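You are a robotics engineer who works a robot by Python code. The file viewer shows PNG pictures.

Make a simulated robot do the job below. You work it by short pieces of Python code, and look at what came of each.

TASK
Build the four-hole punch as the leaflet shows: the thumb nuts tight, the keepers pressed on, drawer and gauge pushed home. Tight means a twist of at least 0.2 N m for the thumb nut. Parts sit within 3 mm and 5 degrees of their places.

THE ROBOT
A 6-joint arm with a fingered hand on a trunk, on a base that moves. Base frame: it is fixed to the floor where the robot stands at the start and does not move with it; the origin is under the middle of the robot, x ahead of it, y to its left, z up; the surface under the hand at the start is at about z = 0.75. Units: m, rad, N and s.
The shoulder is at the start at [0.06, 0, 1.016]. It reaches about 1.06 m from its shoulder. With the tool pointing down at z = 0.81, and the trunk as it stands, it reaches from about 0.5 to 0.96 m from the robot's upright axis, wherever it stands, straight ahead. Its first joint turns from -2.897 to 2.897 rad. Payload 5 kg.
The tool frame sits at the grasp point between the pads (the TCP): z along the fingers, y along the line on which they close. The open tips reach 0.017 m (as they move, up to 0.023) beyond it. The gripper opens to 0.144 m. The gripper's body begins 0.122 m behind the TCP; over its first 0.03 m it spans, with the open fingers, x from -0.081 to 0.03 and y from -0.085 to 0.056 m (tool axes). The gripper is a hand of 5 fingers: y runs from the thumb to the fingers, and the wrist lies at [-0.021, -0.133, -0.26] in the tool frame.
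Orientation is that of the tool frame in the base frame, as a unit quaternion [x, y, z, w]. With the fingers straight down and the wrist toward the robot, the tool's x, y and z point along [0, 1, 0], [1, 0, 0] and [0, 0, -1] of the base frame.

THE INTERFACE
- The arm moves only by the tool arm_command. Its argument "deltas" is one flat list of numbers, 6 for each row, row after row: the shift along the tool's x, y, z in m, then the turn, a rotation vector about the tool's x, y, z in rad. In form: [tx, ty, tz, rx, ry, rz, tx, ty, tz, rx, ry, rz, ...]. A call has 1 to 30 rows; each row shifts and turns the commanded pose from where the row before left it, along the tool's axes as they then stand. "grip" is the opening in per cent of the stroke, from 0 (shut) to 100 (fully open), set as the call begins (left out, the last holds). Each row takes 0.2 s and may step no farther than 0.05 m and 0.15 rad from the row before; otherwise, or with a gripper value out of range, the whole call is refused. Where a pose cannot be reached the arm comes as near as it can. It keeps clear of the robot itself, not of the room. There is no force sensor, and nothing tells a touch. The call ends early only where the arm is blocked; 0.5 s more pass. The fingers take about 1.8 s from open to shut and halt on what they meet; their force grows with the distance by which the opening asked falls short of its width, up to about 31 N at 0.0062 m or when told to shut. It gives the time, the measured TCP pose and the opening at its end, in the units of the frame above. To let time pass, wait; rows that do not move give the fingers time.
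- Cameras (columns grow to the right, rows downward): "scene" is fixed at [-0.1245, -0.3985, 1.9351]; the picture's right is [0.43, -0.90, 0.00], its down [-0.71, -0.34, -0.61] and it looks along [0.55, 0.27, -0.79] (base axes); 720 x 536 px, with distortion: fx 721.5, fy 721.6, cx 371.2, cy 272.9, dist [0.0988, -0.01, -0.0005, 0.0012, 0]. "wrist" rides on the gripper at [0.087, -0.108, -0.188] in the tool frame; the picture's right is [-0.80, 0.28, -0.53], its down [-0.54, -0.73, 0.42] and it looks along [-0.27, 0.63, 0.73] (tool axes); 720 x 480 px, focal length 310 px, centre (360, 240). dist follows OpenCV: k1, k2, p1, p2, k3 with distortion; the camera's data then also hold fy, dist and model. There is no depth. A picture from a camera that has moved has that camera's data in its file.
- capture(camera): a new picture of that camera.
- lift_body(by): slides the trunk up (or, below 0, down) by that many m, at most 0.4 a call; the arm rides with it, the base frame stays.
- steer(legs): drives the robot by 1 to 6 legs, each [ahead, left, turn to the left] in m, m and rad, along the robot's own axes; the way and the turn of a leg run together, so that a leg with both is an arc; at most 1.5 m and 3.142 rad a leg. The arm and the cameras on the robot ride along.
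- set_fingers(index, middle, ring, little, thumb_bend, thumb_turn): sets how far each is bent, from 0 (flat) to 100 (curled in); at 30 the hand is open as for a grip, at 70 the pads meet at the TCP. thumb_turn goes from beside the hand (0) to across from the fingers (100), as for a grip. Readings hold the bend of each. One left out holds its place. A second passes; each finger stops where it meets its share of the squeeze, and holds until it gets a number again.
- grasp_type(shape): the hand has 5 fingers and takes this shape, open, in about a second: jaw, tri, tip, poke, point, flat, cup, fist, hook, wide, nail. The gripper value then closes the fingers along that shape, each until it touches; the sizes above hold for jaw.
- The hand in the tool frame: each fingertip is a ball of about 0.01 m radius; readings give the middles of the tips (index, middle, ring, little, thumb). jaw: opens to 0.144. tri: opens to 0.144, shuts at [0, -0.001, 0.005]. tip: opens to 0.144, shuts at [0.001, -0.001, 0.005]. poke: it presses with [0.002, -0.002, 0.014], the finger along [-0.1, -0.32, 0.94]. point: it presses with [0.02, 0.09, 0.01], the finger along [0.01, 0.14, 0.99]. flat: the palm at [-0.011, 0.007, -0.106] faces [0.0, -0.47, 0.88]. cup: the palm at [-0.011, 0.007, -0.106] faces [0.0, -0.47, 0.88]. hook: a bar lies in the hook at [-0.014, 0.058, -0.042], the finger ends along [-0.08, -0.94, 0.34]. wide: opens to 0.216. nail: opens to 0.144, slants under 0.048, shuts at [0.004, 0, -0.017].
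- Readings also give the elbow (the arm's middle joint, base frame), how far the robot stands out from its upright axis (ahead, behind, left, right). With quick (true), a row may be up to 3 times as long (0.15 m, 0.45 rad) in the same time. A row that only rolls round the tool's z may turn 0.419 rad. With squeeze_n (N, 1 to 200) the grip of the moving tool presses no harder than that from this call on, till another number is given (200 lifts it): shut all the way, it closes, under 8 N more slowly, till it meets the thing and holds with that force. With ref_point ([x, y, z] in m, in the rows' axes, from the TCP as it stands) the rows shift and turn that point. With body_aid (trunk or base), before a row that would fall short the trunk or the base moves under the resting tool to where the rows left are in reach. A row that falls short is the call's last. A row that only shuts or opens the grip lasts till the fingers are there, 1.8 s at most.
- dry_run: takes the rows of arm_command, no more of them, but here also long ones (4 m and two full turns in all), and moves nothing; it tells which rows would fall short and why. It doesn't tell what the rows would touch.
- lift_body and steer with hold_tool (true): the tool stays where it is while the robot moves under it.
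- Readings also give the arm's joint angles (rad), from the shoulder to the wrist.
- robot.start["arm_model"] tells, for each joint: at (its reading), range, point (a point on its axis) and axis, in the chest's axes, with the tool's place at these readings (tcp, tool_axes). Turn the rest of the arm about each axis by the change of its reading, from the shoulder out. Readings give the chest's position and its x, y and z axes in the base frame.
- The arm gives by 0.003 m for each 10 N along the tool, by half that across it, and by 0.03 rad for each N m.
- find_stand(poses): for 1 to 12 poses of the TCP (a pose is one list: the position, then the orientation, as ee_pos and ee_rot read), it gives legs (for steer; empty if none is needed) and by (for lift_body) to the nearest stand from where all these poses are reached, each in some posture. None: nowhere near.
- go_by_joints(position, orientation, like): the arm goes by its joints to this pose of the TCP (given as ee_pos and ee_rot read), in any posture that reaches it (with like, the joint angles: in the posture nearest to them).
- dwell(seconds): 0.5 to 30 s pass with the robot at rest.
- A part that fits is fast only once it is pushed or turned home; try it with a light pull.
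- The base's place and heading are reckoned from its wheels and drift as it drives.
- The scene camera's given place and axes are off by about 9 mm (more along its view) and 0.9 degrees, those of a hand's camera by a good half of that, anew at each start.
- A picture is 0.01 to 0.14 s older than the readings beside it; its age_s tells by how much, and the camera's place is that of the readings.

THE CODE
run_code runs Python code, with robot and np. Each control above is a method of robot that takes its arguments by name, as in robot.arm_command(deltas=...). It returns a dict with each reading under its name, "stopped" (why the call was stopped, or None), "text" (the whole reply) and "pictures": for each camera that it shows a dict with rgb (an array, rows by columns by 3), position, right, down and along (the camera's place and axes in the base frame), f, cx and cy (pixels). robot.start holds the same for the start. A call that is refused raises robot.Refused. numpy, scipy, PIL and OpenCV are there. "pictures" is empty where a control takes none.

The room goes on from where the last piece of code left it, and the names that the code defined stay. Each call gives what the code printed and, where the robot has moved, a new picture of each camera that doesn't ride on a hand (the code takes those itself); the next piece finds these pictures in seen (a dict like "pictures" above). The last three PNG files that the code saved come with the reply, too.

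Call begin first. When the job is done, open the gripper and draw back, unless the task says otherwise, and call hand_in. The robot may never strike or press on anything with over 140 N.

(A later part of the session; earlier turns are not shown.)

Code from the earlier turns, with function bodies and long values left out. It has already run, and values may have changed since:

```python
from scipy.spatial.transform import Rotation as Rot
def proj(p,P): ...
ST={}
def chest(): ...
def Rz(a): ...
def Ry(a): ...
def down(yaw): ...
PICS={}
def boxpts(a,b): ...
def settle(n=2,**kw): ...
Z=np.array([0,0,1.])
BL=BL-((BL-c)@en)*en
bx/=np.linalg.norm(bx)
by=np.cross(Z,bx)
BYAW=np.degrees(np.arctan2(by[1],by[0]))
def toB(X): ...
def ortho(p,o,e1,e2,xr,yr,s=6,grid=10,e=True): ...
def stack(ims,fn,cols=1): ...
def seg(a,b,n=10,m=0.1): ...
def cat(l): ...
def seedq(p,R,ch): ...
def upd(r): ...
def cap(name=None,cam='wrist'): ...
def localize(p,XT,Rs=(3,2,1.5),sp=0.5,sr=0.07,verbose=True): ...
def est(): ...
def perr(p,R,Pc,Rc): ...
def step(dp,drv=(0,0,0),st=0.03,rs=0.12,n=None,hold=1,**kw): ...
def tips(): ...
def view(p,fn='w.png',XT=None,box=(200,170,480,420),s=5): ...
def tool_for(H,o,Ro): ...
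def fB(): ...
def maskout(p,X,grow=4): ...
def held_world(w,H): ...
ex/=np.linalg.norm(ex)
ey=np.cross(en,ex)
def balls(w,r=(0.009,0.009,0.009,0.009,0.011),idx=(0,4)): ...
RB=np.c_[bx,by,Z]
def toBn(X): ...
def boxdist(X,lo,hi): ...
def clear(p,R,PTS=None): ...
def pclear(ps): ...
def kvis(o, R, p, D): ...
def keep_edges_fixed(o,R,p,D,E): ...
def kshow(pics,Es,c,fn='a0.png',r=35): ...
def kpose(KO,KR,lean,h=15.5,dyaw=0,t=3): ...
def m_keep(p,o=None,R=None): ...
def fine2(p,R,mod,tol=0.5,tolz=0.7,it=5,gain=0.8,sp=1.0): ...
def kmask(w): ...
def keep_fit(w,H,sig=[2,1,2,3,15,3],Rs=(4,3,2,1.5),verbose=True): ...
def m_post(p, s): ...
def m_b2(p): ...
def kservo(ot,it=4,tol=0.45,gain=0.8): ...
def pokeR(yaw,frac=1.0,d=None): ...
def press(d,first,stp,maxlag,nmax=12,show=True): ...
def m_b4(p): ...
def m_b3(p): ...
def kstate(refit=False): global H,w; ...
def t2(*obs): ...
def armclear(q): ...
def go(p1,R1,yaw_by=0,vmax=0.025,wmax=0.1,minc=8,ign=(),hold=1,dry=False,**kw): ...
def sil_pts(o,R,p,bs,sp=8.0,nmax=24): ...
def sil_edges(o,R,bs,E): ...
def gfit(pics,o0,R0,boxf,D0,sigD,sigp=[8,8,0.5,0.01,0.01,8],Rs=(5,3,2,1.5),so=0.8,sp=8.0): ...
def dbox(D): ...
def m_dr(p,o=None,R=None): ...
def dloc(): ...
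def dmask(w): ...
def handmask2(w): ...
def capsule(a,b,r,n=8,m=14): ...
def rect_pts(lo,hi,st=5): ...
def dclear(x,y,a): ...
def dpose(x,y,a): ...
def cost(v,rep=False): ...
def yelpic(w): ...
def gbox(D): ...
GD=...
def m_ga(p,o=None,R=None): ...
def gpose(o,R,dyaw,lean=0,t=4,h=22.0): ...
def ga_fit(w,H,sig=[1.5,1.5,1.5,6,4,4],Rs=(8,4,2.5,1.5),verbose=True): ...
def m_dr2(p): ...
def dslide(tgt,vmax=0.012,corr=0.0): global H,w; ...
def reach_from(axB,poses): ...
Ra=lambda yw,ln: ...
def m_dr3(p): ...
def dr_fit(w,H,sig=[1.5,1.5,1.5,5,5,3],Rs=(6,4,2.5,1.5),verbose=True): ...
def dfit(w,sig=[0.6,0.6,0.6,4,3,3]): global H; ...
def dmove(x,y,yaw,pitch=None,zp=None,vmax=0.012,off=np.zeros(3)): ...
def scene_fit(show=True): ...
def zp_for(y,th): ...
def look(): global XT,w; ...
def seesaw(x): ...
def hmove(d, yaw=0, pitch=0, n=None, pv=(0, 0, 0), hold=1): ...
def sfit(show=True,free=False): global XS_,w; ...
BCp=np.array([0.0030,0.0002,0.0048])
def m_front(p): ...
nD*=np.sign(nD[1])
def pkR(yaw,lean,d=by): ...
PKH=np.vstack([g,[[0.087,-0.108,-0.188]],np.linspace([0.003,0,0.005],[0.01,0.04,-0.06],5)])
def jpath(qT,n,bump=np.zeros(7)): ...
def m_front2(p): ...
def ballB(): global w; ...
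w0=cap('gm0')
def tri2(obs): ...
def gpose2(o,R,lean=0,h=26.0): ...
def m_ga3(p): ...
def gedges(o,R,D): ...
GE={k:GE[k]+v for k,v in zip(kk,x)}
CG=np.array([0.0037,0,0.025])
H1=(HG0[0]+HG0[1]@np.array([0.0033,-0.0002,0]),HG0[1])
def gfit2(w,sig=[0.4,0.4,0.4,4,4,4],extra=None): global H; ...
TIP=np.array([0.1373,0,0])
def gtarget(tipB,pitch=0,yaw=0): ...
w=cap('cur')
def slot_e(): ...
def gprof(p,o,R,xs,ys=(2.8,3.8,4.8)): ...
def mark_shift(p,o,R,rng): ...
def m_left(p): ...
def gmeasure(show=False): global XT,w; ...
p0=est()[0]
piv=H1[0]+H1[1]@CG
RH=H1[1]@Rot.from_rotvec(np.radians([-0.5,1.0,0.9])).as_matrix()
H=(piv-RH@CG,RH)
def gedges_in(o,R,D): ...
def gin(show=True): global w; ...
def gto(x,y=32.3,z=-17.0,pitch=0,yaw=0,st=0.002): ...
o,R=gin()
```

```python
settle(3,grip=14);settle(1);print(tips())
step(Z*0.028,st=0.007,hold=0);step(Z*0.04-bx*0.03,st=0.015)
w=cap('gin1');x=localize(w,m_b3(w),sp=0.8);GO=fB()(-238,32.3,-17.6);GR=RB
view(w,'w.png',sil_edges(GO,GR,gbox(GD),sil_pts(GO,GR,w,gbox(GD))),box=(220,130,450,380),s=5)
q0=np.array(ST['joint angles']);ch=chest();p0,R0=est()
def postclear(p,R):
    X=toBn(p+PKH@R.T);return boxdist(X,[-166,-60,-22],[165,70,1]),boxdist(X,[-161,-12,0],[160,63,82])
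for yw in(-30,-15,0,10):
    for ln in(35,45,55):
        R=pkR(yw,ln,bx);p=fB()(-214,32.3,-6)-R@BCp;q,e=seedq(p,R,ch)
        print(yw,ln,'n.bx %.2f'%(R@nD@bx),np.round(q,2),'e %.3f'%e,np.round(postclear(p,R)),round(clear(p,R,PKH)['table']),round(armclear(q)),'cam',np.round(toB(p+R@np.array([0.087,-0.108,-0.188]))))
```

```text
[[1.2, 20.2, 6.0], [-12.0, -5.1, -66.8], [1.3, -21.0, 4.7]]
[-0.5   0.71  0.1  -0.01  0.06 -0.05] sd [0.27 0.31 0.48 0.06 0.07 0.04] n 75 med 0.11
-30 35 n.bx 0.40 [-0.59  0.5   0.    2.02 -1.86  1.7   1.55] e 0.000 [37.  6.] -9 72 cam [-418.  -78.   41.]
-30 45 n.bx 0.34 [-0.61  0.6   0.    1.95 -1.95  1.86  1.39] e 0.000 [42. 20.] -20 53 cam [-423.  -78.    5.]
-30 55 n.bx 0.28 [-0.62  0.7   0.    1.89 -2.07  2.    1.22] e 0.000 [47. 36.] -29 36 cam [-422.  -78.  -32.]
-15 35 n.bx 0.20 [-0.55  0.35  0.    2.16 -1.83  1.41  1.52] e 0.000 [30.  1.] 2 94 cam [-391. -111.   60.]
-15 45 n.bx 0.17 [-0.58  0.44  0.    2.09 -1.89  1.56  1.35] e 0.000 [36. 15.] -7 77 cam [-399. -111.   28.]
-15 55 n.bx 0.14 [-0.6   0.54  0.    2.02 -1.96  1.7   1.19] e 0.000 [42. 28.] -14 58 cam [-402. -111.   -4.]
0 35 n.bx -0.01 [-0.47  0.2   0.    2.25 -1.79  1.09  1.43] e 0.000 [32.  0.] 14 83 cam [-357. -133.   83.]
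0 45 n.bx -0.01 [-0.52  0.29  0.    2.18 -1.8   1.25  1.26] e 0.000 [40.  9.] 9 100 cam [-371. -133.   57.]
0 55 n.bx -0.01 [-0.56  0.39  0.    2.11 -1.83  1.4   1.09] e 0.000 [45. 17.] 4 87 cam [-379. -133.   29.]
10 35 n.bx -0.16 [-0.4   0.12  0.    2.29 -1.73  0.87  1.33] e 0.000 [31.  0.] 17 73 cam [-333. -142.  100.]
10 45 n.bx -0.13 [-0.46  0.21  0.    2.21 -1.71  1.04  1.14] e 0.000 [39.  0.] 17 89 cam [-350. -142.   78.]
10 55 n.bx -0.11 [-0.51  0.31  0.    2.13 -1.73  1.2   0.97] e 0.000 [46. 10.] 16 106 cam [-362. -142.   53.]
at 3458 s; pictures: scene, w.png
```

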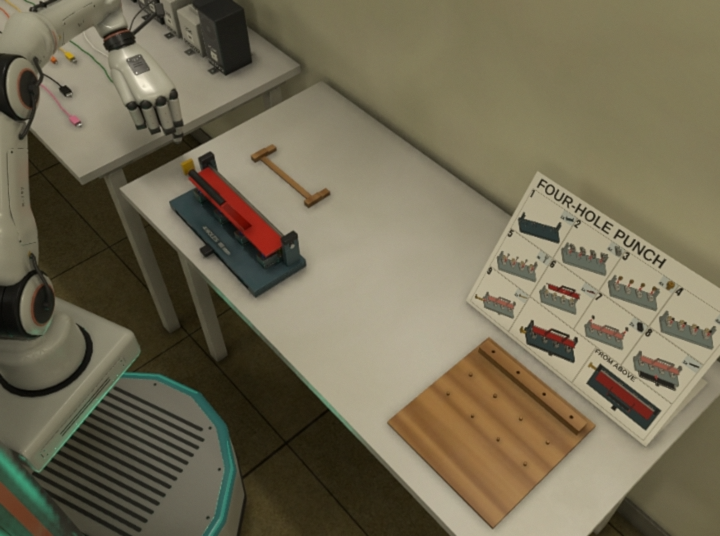

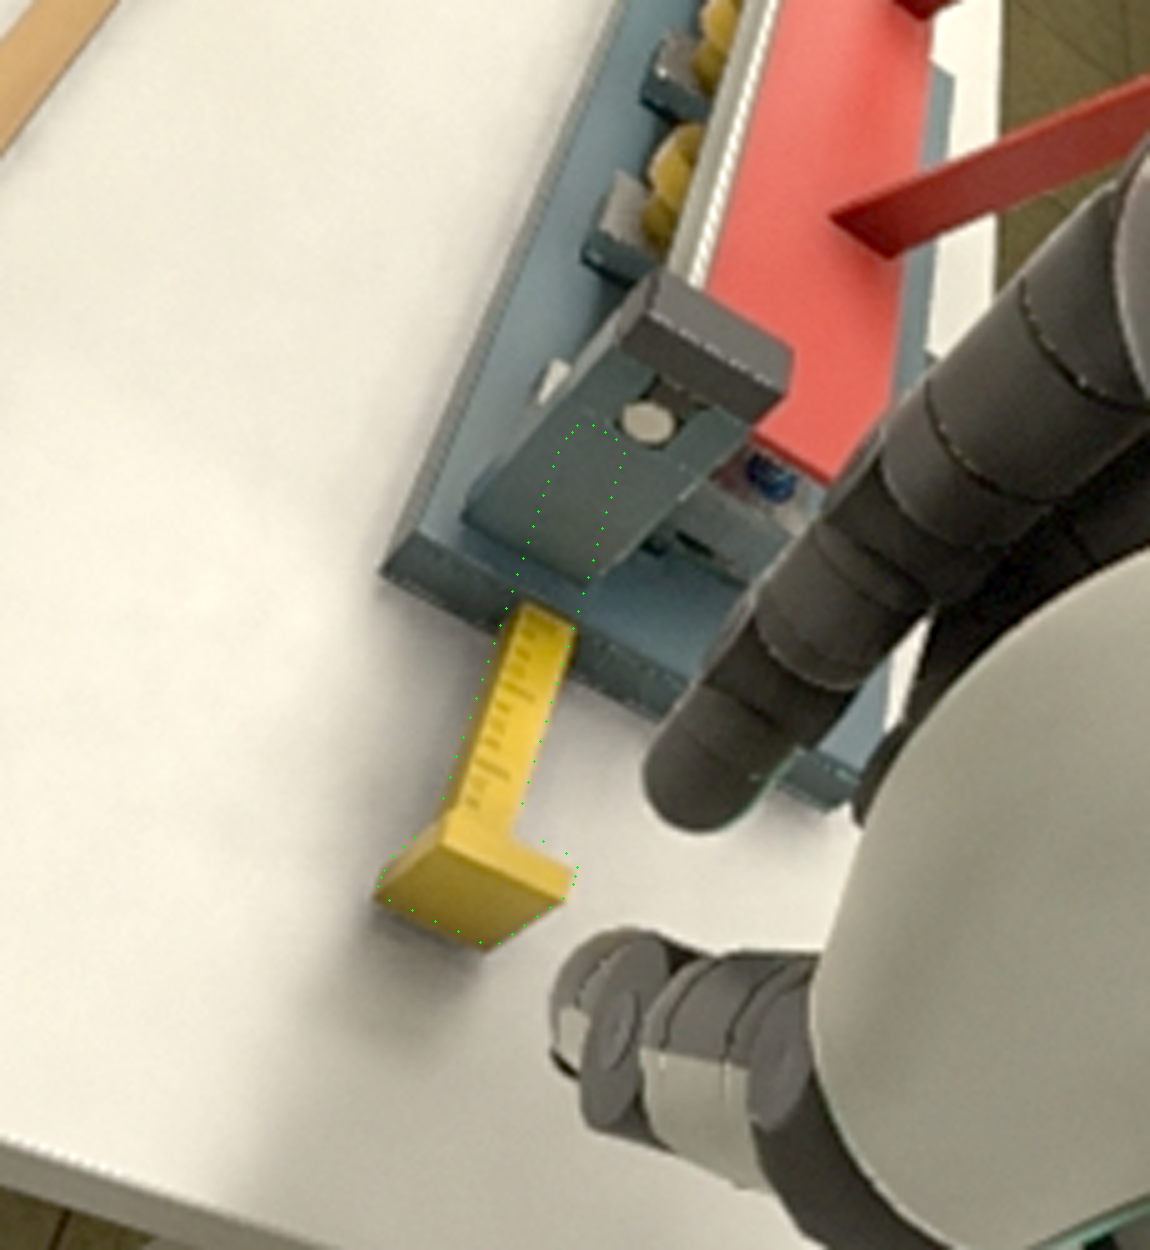

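```python
print('left table corner',tri2([(w0,(264/2,643/2)),(PICS['gl0'],(528/2,418/2))]))
RPK3=pkR(0,44,bx)
go(fB()(-265,32,110),down(BYAW-90+3))
go(fB()(-265,32,110),down(BYAW),yaw_by=87)
upd(robot.grasp_type(shape='poke'));settle(2,squeeze_n=200);print(tips())
go(fB()(-262,32.3,50)-RPK3@BCp,RPK3)
w=cap('cur');x=localize(w,m_b3(w),sp=1.0);print(np.round(x[:3]@RB,1),toB(w['position']),np.round(ST['joint angles'],2))
view(w,'w.png',cat([m_b3(w),sil_edges(GO,GR,gbox(GD),sil_pts(GO,GR,w,gbox(GD))),balls(w,idx=(0,))]),box=(0,0,720,480),s=2)
```

```text
left table corner [-387. -167.  -29.]
go n 3 e 0.0000 dq 0.07 q5 2.15 {'wall': 340, 'leaf': 715, 'stand': 711, 'handle': 146, 'table': 86, 'arm': 228}
go n 24 e 0.0000 dq 0.09 q5 0.83 {'wall': 349, 'leaf': 685, 'stand': 681, 'handle': 108, 'table': 117, 'arm': 179}
[[2.5, 5.1, 6.7], [-13.1, -5.0, -65.3], [9.2, -3.9, -57.5]]
go n 12 e 0.0000 dq 0.12 q5 0.83 {'wall': 409, 'leaf': 687, 'stand': 686, 'handle': 123, 'table': 52, 'arm': 163}
[-0.16 -0.31  0.77  0.    0.01  0.  ] sd [0.29 0.88 0.43 0.07 0.07 0.07] n 24 med 0.12
[ 0.3 -0.   0.8] [-419.4435 -132.2497  118.8599] [-0.58  0.26  0.    2.03 -1.69  1.33  1.05]
at 3469 s; pictures: scene, w.png
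```

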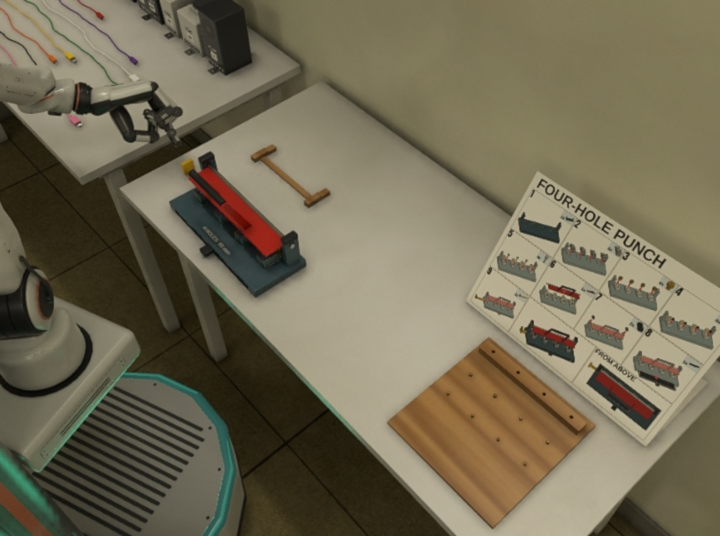

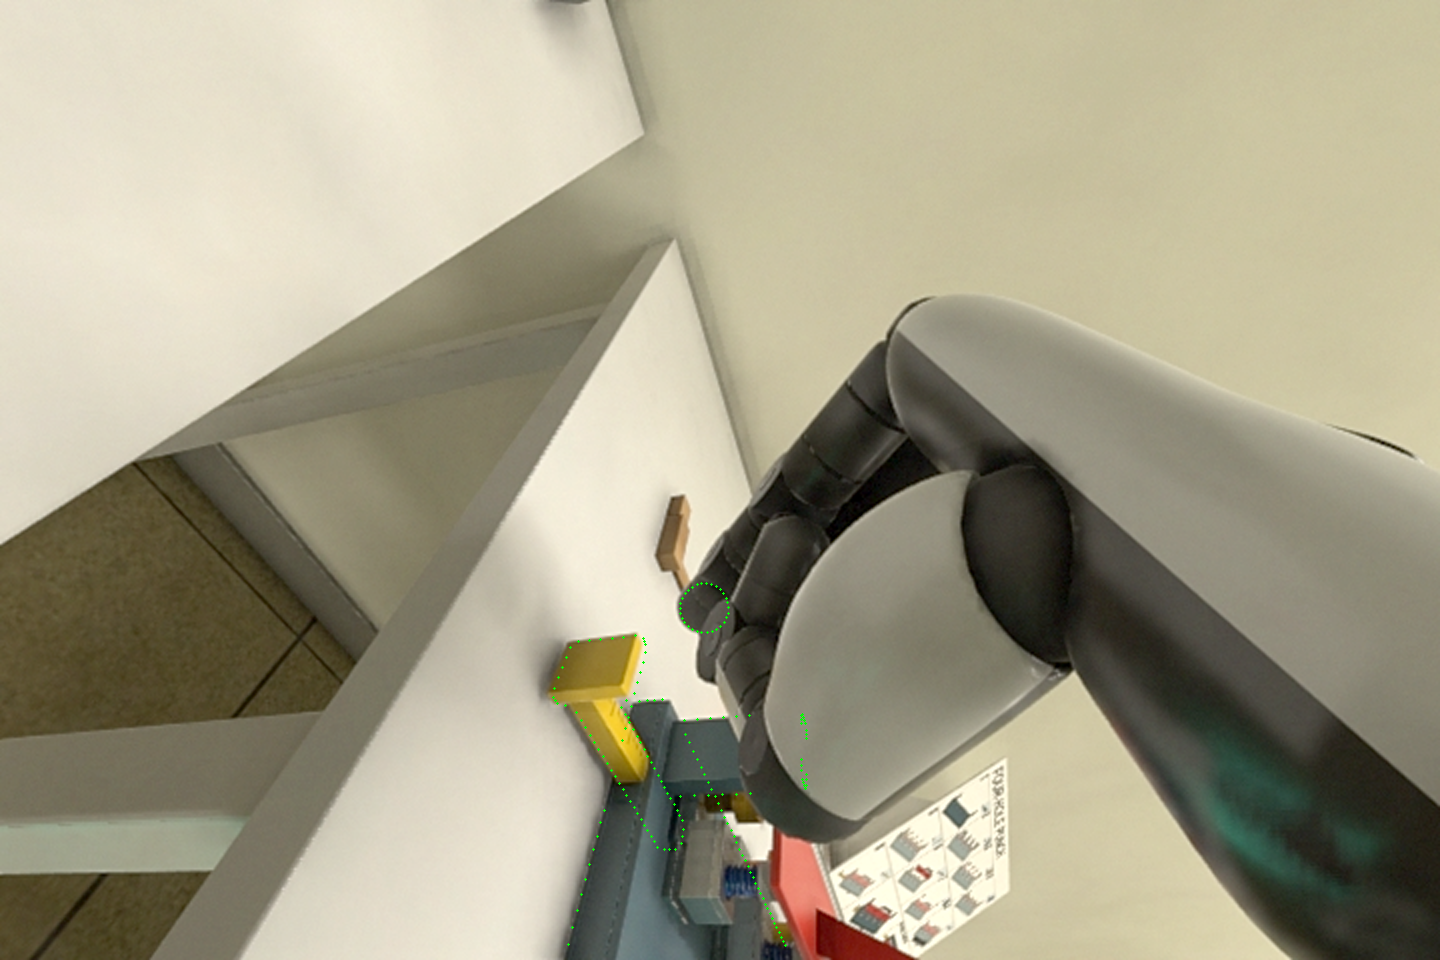

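```python
def m_l2(p):
    maskout(p,fB()(0,32.3,0)+boxpts([-242,-14,-18],[-165,14,16])*1e-3@RB.T,2);return m_b3(p)
def ballB():
    global w
    w=cap('cur');x=localize(w,m_l2(w),sp=0.7,verbose=False);b=toB(w['Pt']+w['Rt']@BCp);print('ball',np.round(b,1),'est',np.round(toB(w['Pe']+w['Re']@BCp),1),'tip',tips()[0]);return b
go(fB()(-259,32.3,-7)-RPK3@BCp,RPK3,ign=('table',));b=ballB()
step(RB@np.array([6,32.3-b[1],-7.5-b[2]])*1e-3,st=0.003);b=ballB()
step(RB@np.array([14,32.3-b[1],-7.5-b[2]])*1e-3,st=0.003);b=ballB()
step(RB@np.array([-224-b[0],32.3-b[1],-7.5-b[2]])*1e-3,st=0.003);b=ballB()
GO=fB()(b[0]+11,32.3,-17.6)
view(w,'w.png',cat([m_b3(w),sil_edges(GO,GR,gbox(GD),sil_pts(GO,GR,w,gbox(GD))),balls(w,idx=(0,))]),box=(270,240,470,440),s=6)
```

```text
go n 4 e 0.0000 dq 0.06 q5 1.29 {'wall': 426, 'leaf': 727, 'stand': 724, 'handle': 158, 'table': -5, 'arm': 106}
ball [-258.6   32.8   -7. ] est [-258.9   32.8   -7.7] tip [2.4, 0.8, 4.2]
ball [-252.5   33.3   -7.9] est [-252.6   33.    -9.2] tip [2.4, 0.8, 4.2]
ball [-238.1   31.6   -7. ] est [-238.3   31.6   -7.7] tip [2.4, 0.8, 4.2]
ball [-223.5   32.4   -7.2] est [-223.9   32.5   -8.1] tip [2.4, 0.8, 4.2]
at 3474 s; pictures: scene, w.png
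```

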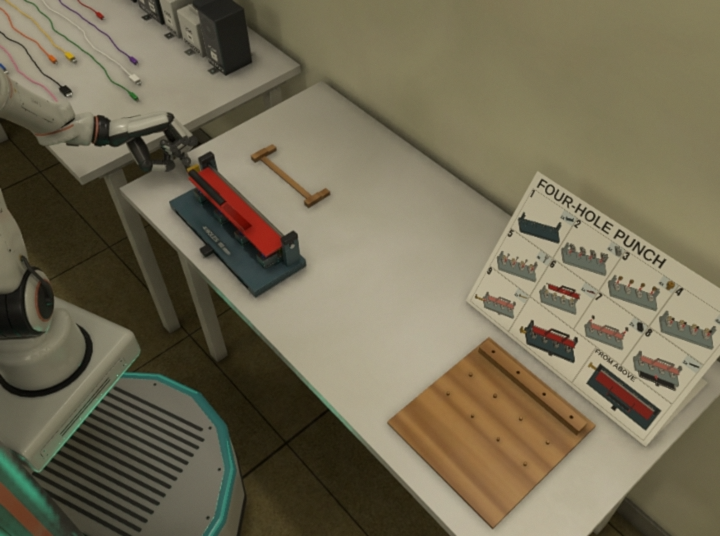

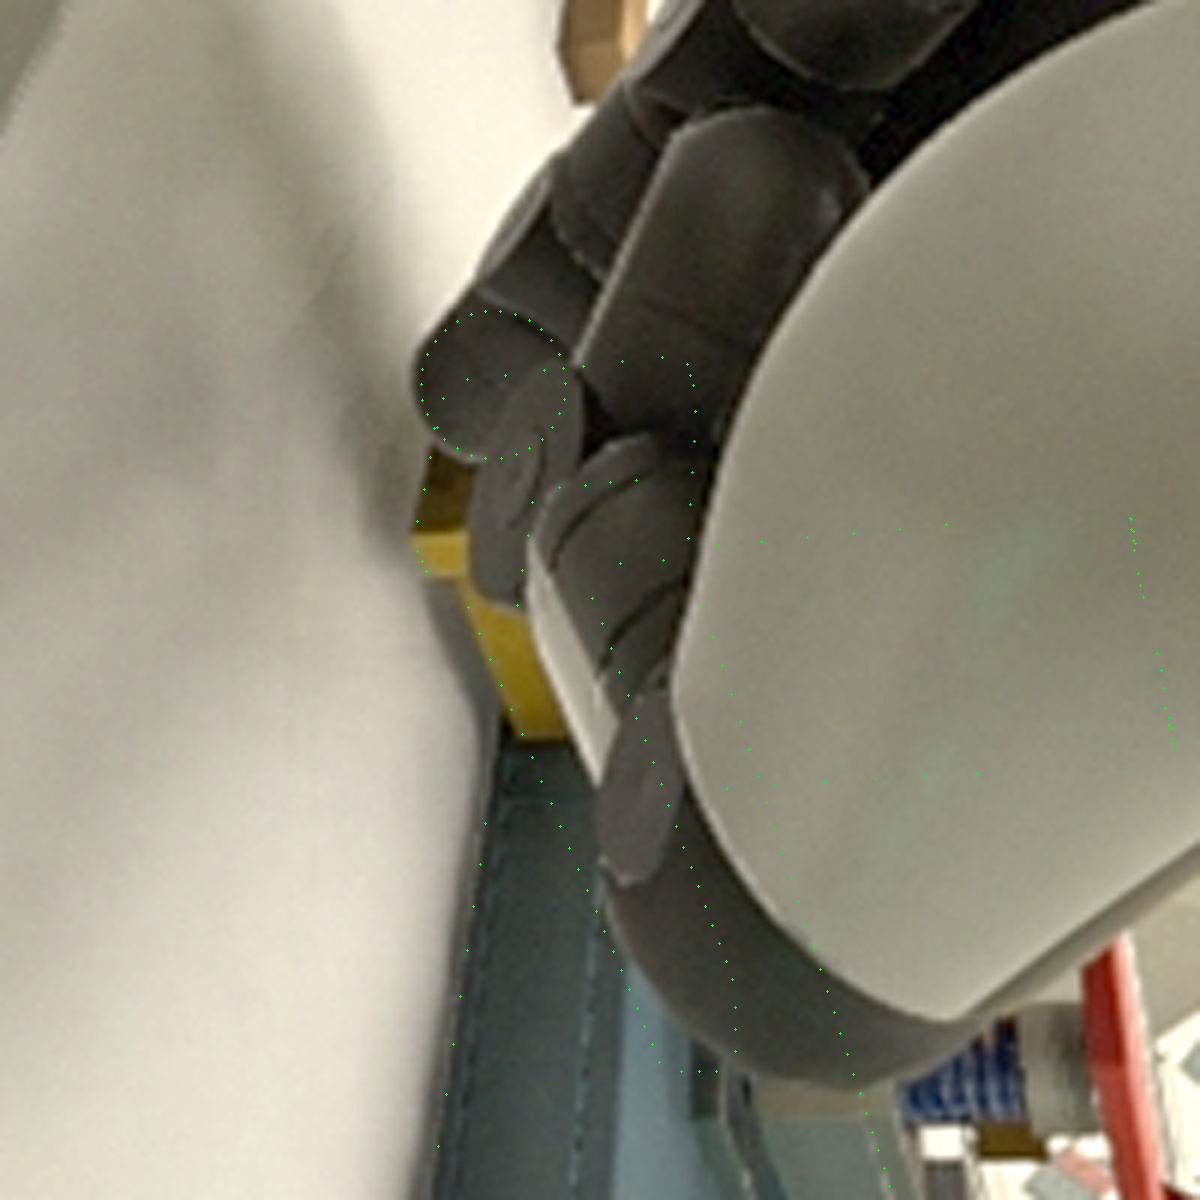

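```python
p0=est()[0];cmd=0
for k in range(10):
    s_=3 if k==0 else 2
    step(bx*s_*1e-3,st=0.003,hold=2);cmd+=s_;mv=(est()[0]-p0)@RB*1e3;lag=cmd-mv[0]
    print('cmd',cmd,'moved',np.round(mv,1),'lag %.1f'%lag,tips()[0],ST['stopped'])
    if lag>7 or mv[0]>10.0 or ST['stopped']: break
b=ballB()
GO=fB()(b[0]+11,32.3,-17.6)
view(w,'w.png',cat([m_b3(w),sil_edges(GO,GR,gbox(GD),sil_pts(GO,GR,w,gbox(GD))),balls(w,idx=(0,))]),box=(270,240,470,440),s=6)
```

```text
cmd 3 moved [ 2.7 -0.3 -0.2] lag 0.3 [2.4, 0.8, 4.2] None
cmd 5 moved [4.8 0.1 0.3] lag 0.2 [2.4, 0.8, 4.2] None
cmd 7 moved [7.2 0.  0.1] lag -0.2 [2.4, 0.8, 4.2] None
cmd 9 moved [9.3 0.5 1.1] lag -0.3 [2.4, 0.8, 4.2] None
cmd 11 moved [10.   0.2 -0.1] lag 1.0 [2.4, -1.1, 4.2] None
cmd 13 moved [10.6  0.   0.1] lag 2.4 [3.9, -2.2, 3.5] None
ball [-212.7   32.7   -6.8] est [-213.    32.6   -8.1] tip [3.9, -2.2, 3.5]
at 3479 s; pictures: scene, w.png
```

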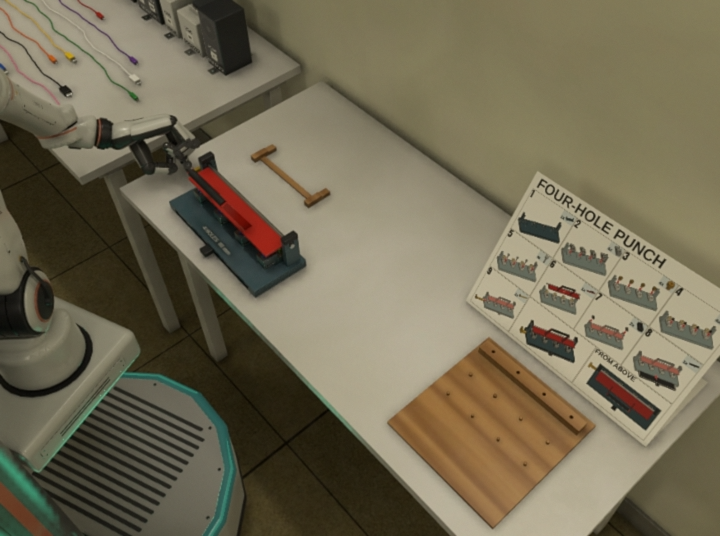

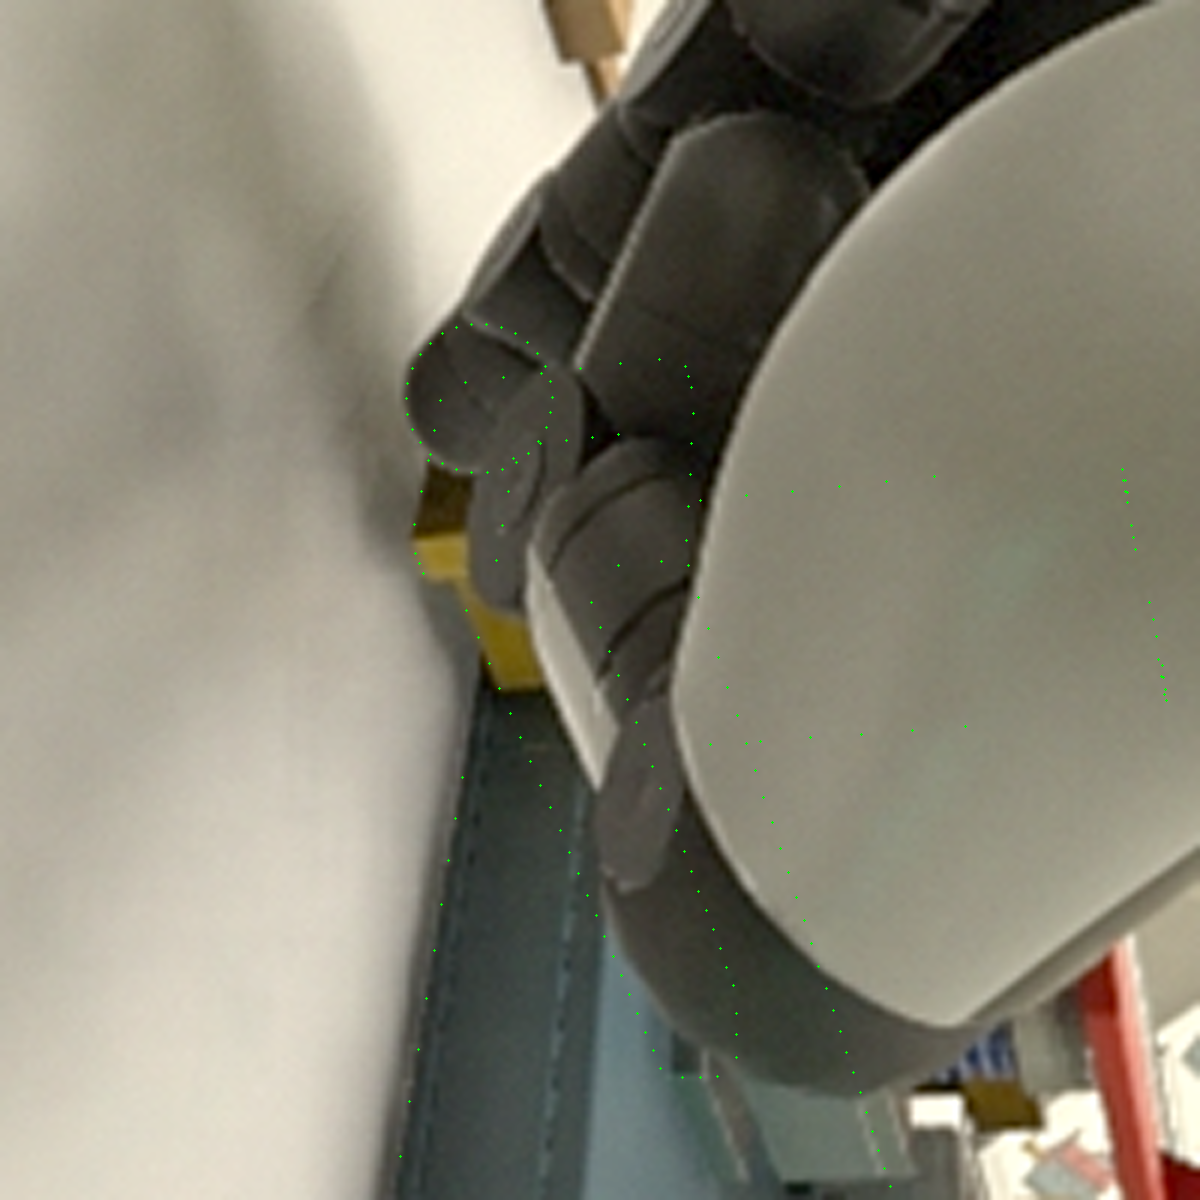

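```python
for k in range(4):
    step(bx*0.002,st=0.003,hold=2);cmd+=2;mv=(est()[0]-p0)@RB*1e3;lag=cmd-mv[0]
    print('cmd',cmd,'moved',np.round(mv,1),'lag %.1f'%lag,tips()[0],ST['stopped'])
    if lag>7 or mv[0]>13.0 or ST['stopped'] or tips()[0][1]<-5.5: break
b=ballB()
step(-bx*0.016,st=0.003,hold=0);step(-bx*0.015+Z*0.045,st=0.012)
w=cap('gh0');x=localize(w,m_l2(w),sp=0.7);GO=fB()(-203,32.3,-17.6)
view(w,'w.png',cat([m_b3(w),sil_edges(GO,GR,gbox(GD),sil_pts(GO,GR,w,gbox(GD)))]),box=(240,280,440,480),s=6)
```

```text
cmd 15 moved [10.1 -0.1  0.7] lag 4.9 [3.5, 1.4, 5.7] None
cmd 17 moved [10.2 -0.4  1.4] lag 6.8 [3.1, 2.1, 4.3] None
cmd 19 moved [10.8  1.2  2.9] lag 8.2 [3.4, -1.2, 2.6] None
ball [-212.1   33.5   -4.5] est [-213.    34.    -5.2] tip [3.4, -1.2, 2.6]
[-0.47 -0.69  1.15 -0.01  0.02  0.  ] sd [0.36 0.62 0.33 0.06 0.07 0.07] n 17 med 0.07
at 3485 s; pictures: scene, w.png
```

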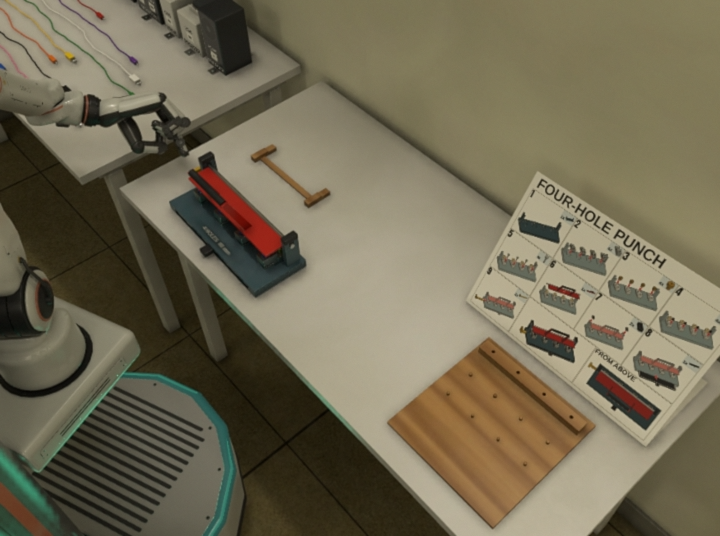

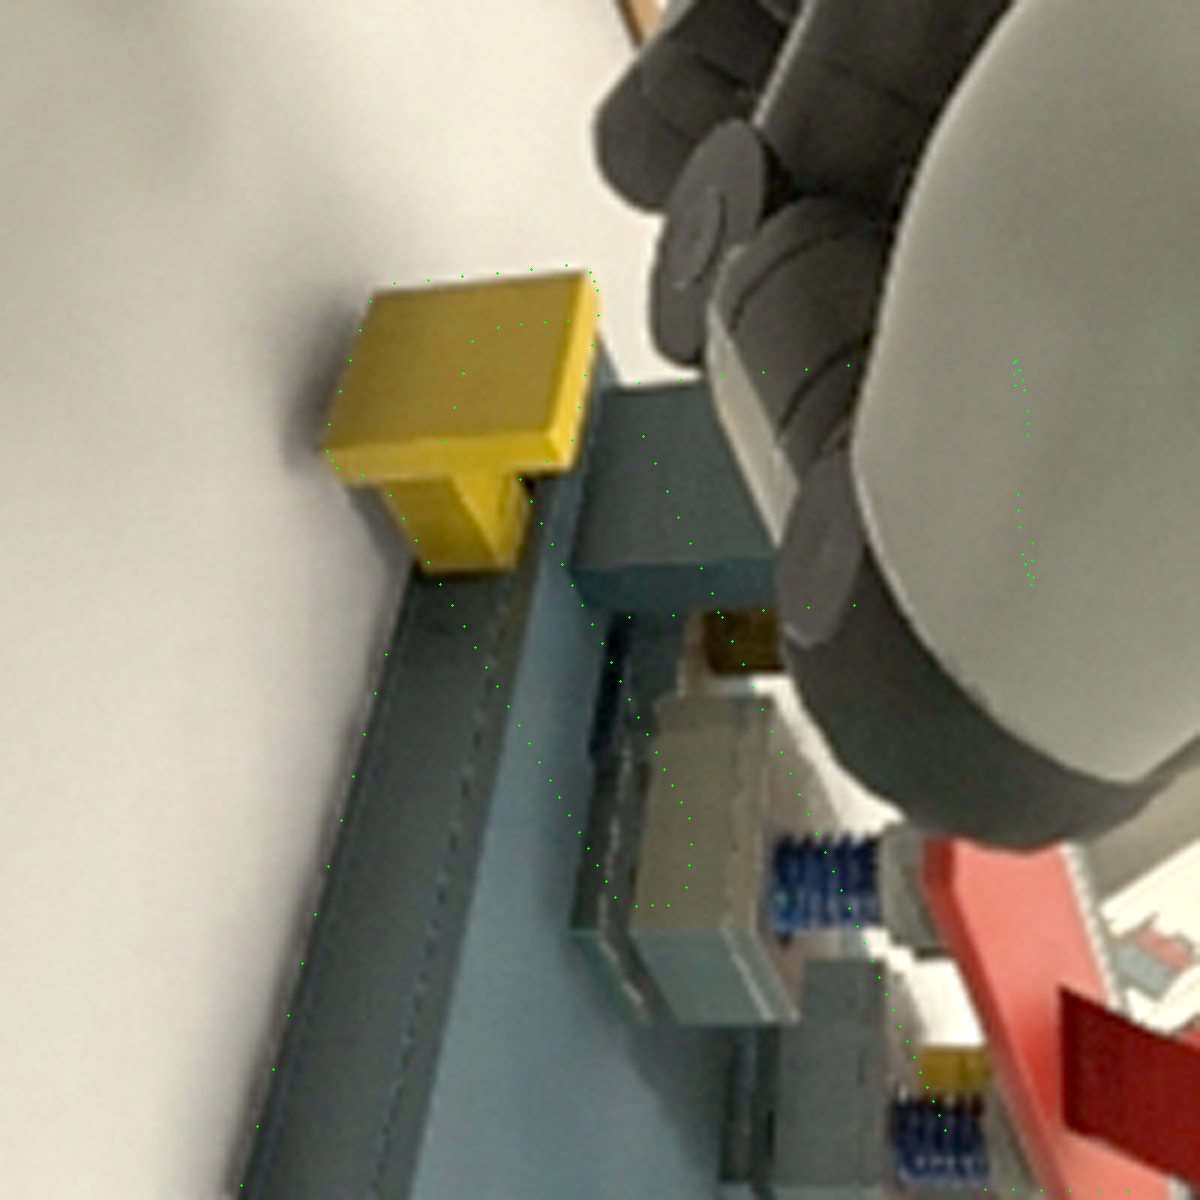

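```python
go(fB()(-255,32,110),down(BYAW))
wa=cap('gh1');go(fB()(-215,110,95),down(BYAW-10),yaw_by=-10);wb=cap('gh2')
go(fB()(-215,-15,120),down(BYAW-75),yaw_by=-65);wc=cap('gh3')
pics=[PICS['gh0'],wa,wb,wc]
for p in pics[1:]: x=localize(p,m_l2(p),sp=0.8)
GD2=dict(GD);GD2['L']=34.0
GOh,GRh,_,XT=gfit(pics,fB()(-203,32.3,-17.6),RB,gbox,GD2,[0.3,0.3,0.3,0.01,0.1,0.01,0.1],sigp=[3,1,0.7,1,0.7,0.7],so=0.3)
ims=[ortho(p,fB()(0,0,-5.8),bx,by,(-215,-145),(10,56),s=12,grid=5) for p in pics[1:]]
lf=ortho(PICS['l3'],BL,ex,ey,(252,277),(55,72),s=33,grid=0)
stack(ims+[lf],'w.png',2)
```

```text
go n 12 e 0.0000 dq 0.12 q5 0.82 {'wall': 410, 'leaf': 678, 'stand': 677, 'handle': 114, 'table': 39, 'arm': 137}
go n 6 e 0.0000 dq 0.04 q5 0.82 {'wall': 327, 'leaf': 612, 'stand': 614, 'handle': 86, 'table': 103, 'arm': 143}
go n 18 e 0.0000 dq 0.10 q5 0.84 {'wall': 325, 'leaf': 611, 'stand': 613, 'handle': 64, 'table': 103, 'arm': 144}
[ 0.49  0.3   0.03  0.   -0.01 -0.  ] sd [0.35 0.43 0.7  0.07 0.07 0.07] n 16 med 0.07
[-1.09  1.18 -0.42  0.02 -0.   -0.02] sd [0.16 0.37 0.63 0.07 0.07 0.03] n 51 med 0.09
[-1.04  0.8  -0.64  0.03  0.03  0.01] sd [0.21 0.39 0.67 0.07 0.07 0.04] n 69 med 0.09
o [-203.1   32.3  -17.7] rot [0. 0. 0.] {'ft': 7.4, 'fw': 13.6, 'fh': 32.8, 'L': 34.0, 'bw': 6.6, 'b0': -0.0, 'b1': 11.7} [0. 0. 0. 0. 0. 0. 0. 0. 0. 0. 0. 0.]
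at 3493 s; pictures: scene, w.png
```

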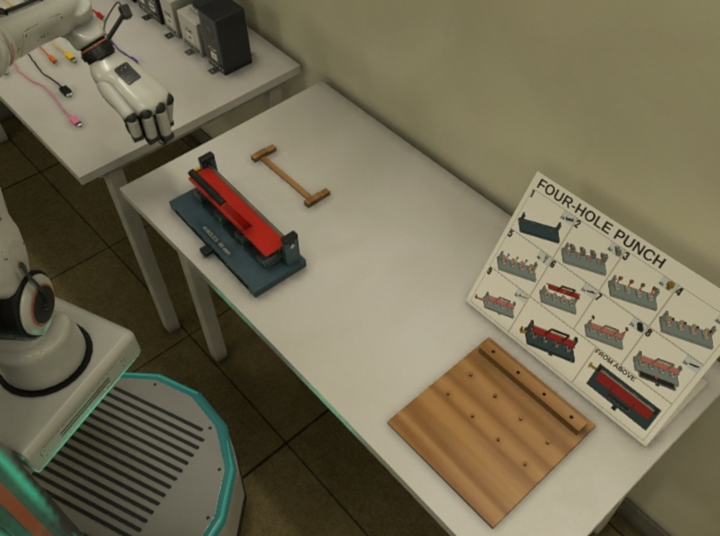

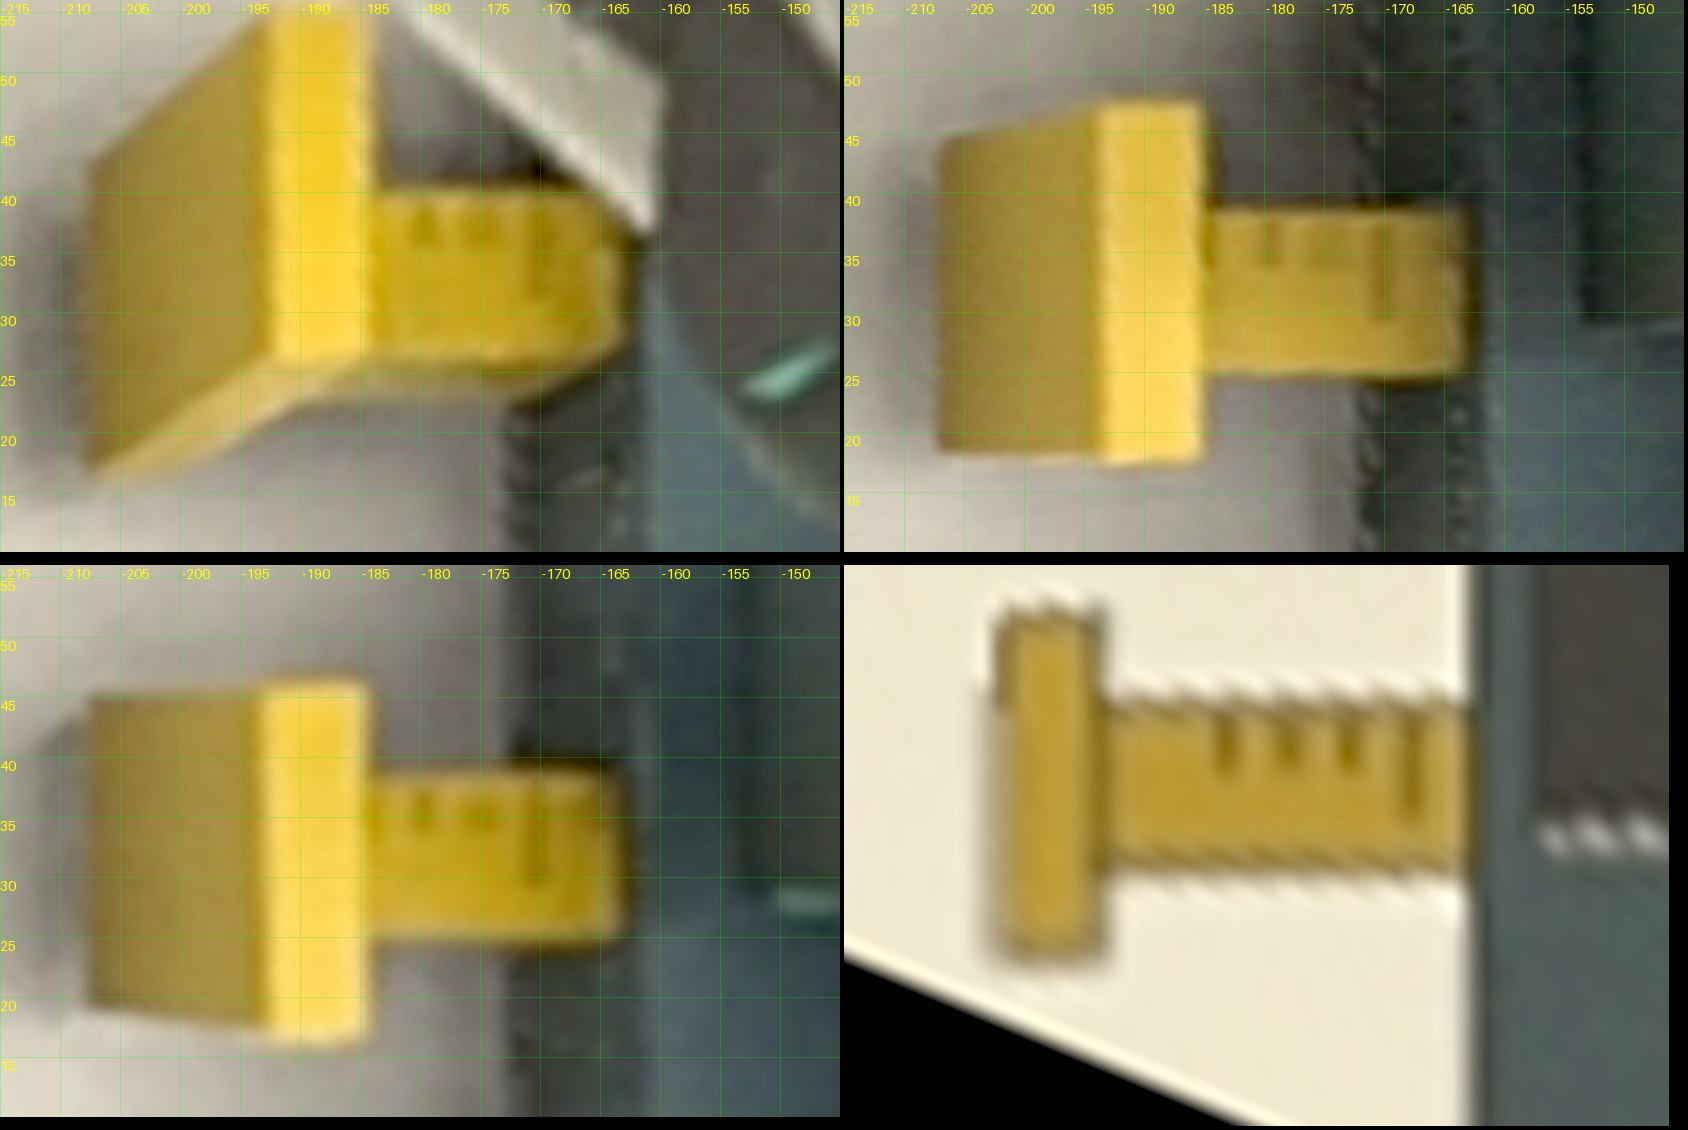

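```python
go(fB()(-215,-15,225),down(BYAW-75))
go(fB()(-120,20,225),down(BYAW-80),yaw_by=-5);v1=cap('fin1')
go(fB()(40,40,225),down(BYAW-10),yaw_by=70);v2=cap('fin2')
go(fB()(130,10,225),down(BYAW+20),yaw_by=30);v3=cap('fin3')
for p,n in((v1,'a.png'),(v2,'b.png'),(v3,'w.png')):
    uv=proj(p,fB()(0,0,0)+boxpts([-210,-85,-22],[165,70,90])*1e-3@RB.T);lo=np.clip(uv.min(0)-10,0,[720,480]).astype(int);hi=np.clip(uv.max(0)+10,0,[720,480]).astype(int)
    view(p,n,None,box=(lo[0],lo[1],hi[0],hi[1]),s=4)
```

```text
go n 7 e 0.0000 dq 0.07 q5 1.93 {'wall': 418, 'leaf': 692, 'stand': 686, 'handle': 93, 'table': 129, 'arm': 218}
go n 7 e 0.0000 dq 0.04 q5 2.12 {'wall': 374, 'leaf': 614, 'stand': 616, 'handle': 55, 'table': 233, 'arm': 246}
go n 20 e 0.0000 dq 0.13 q5 0.95 {'wall': 375, 'leaf': 450, 'stand': 457, 'handle': 50, 'table': 231, 'arm': 210}
go n 9 e 0.0000 dq 0.23 q5 0.95 {'wall': 398, 'leaf': 403, 'stand': 411, 'handle': 52, 'table': 233, 'arm': 212}
at 3504 s; pictures: scene, a.png, b.png, w.png
```

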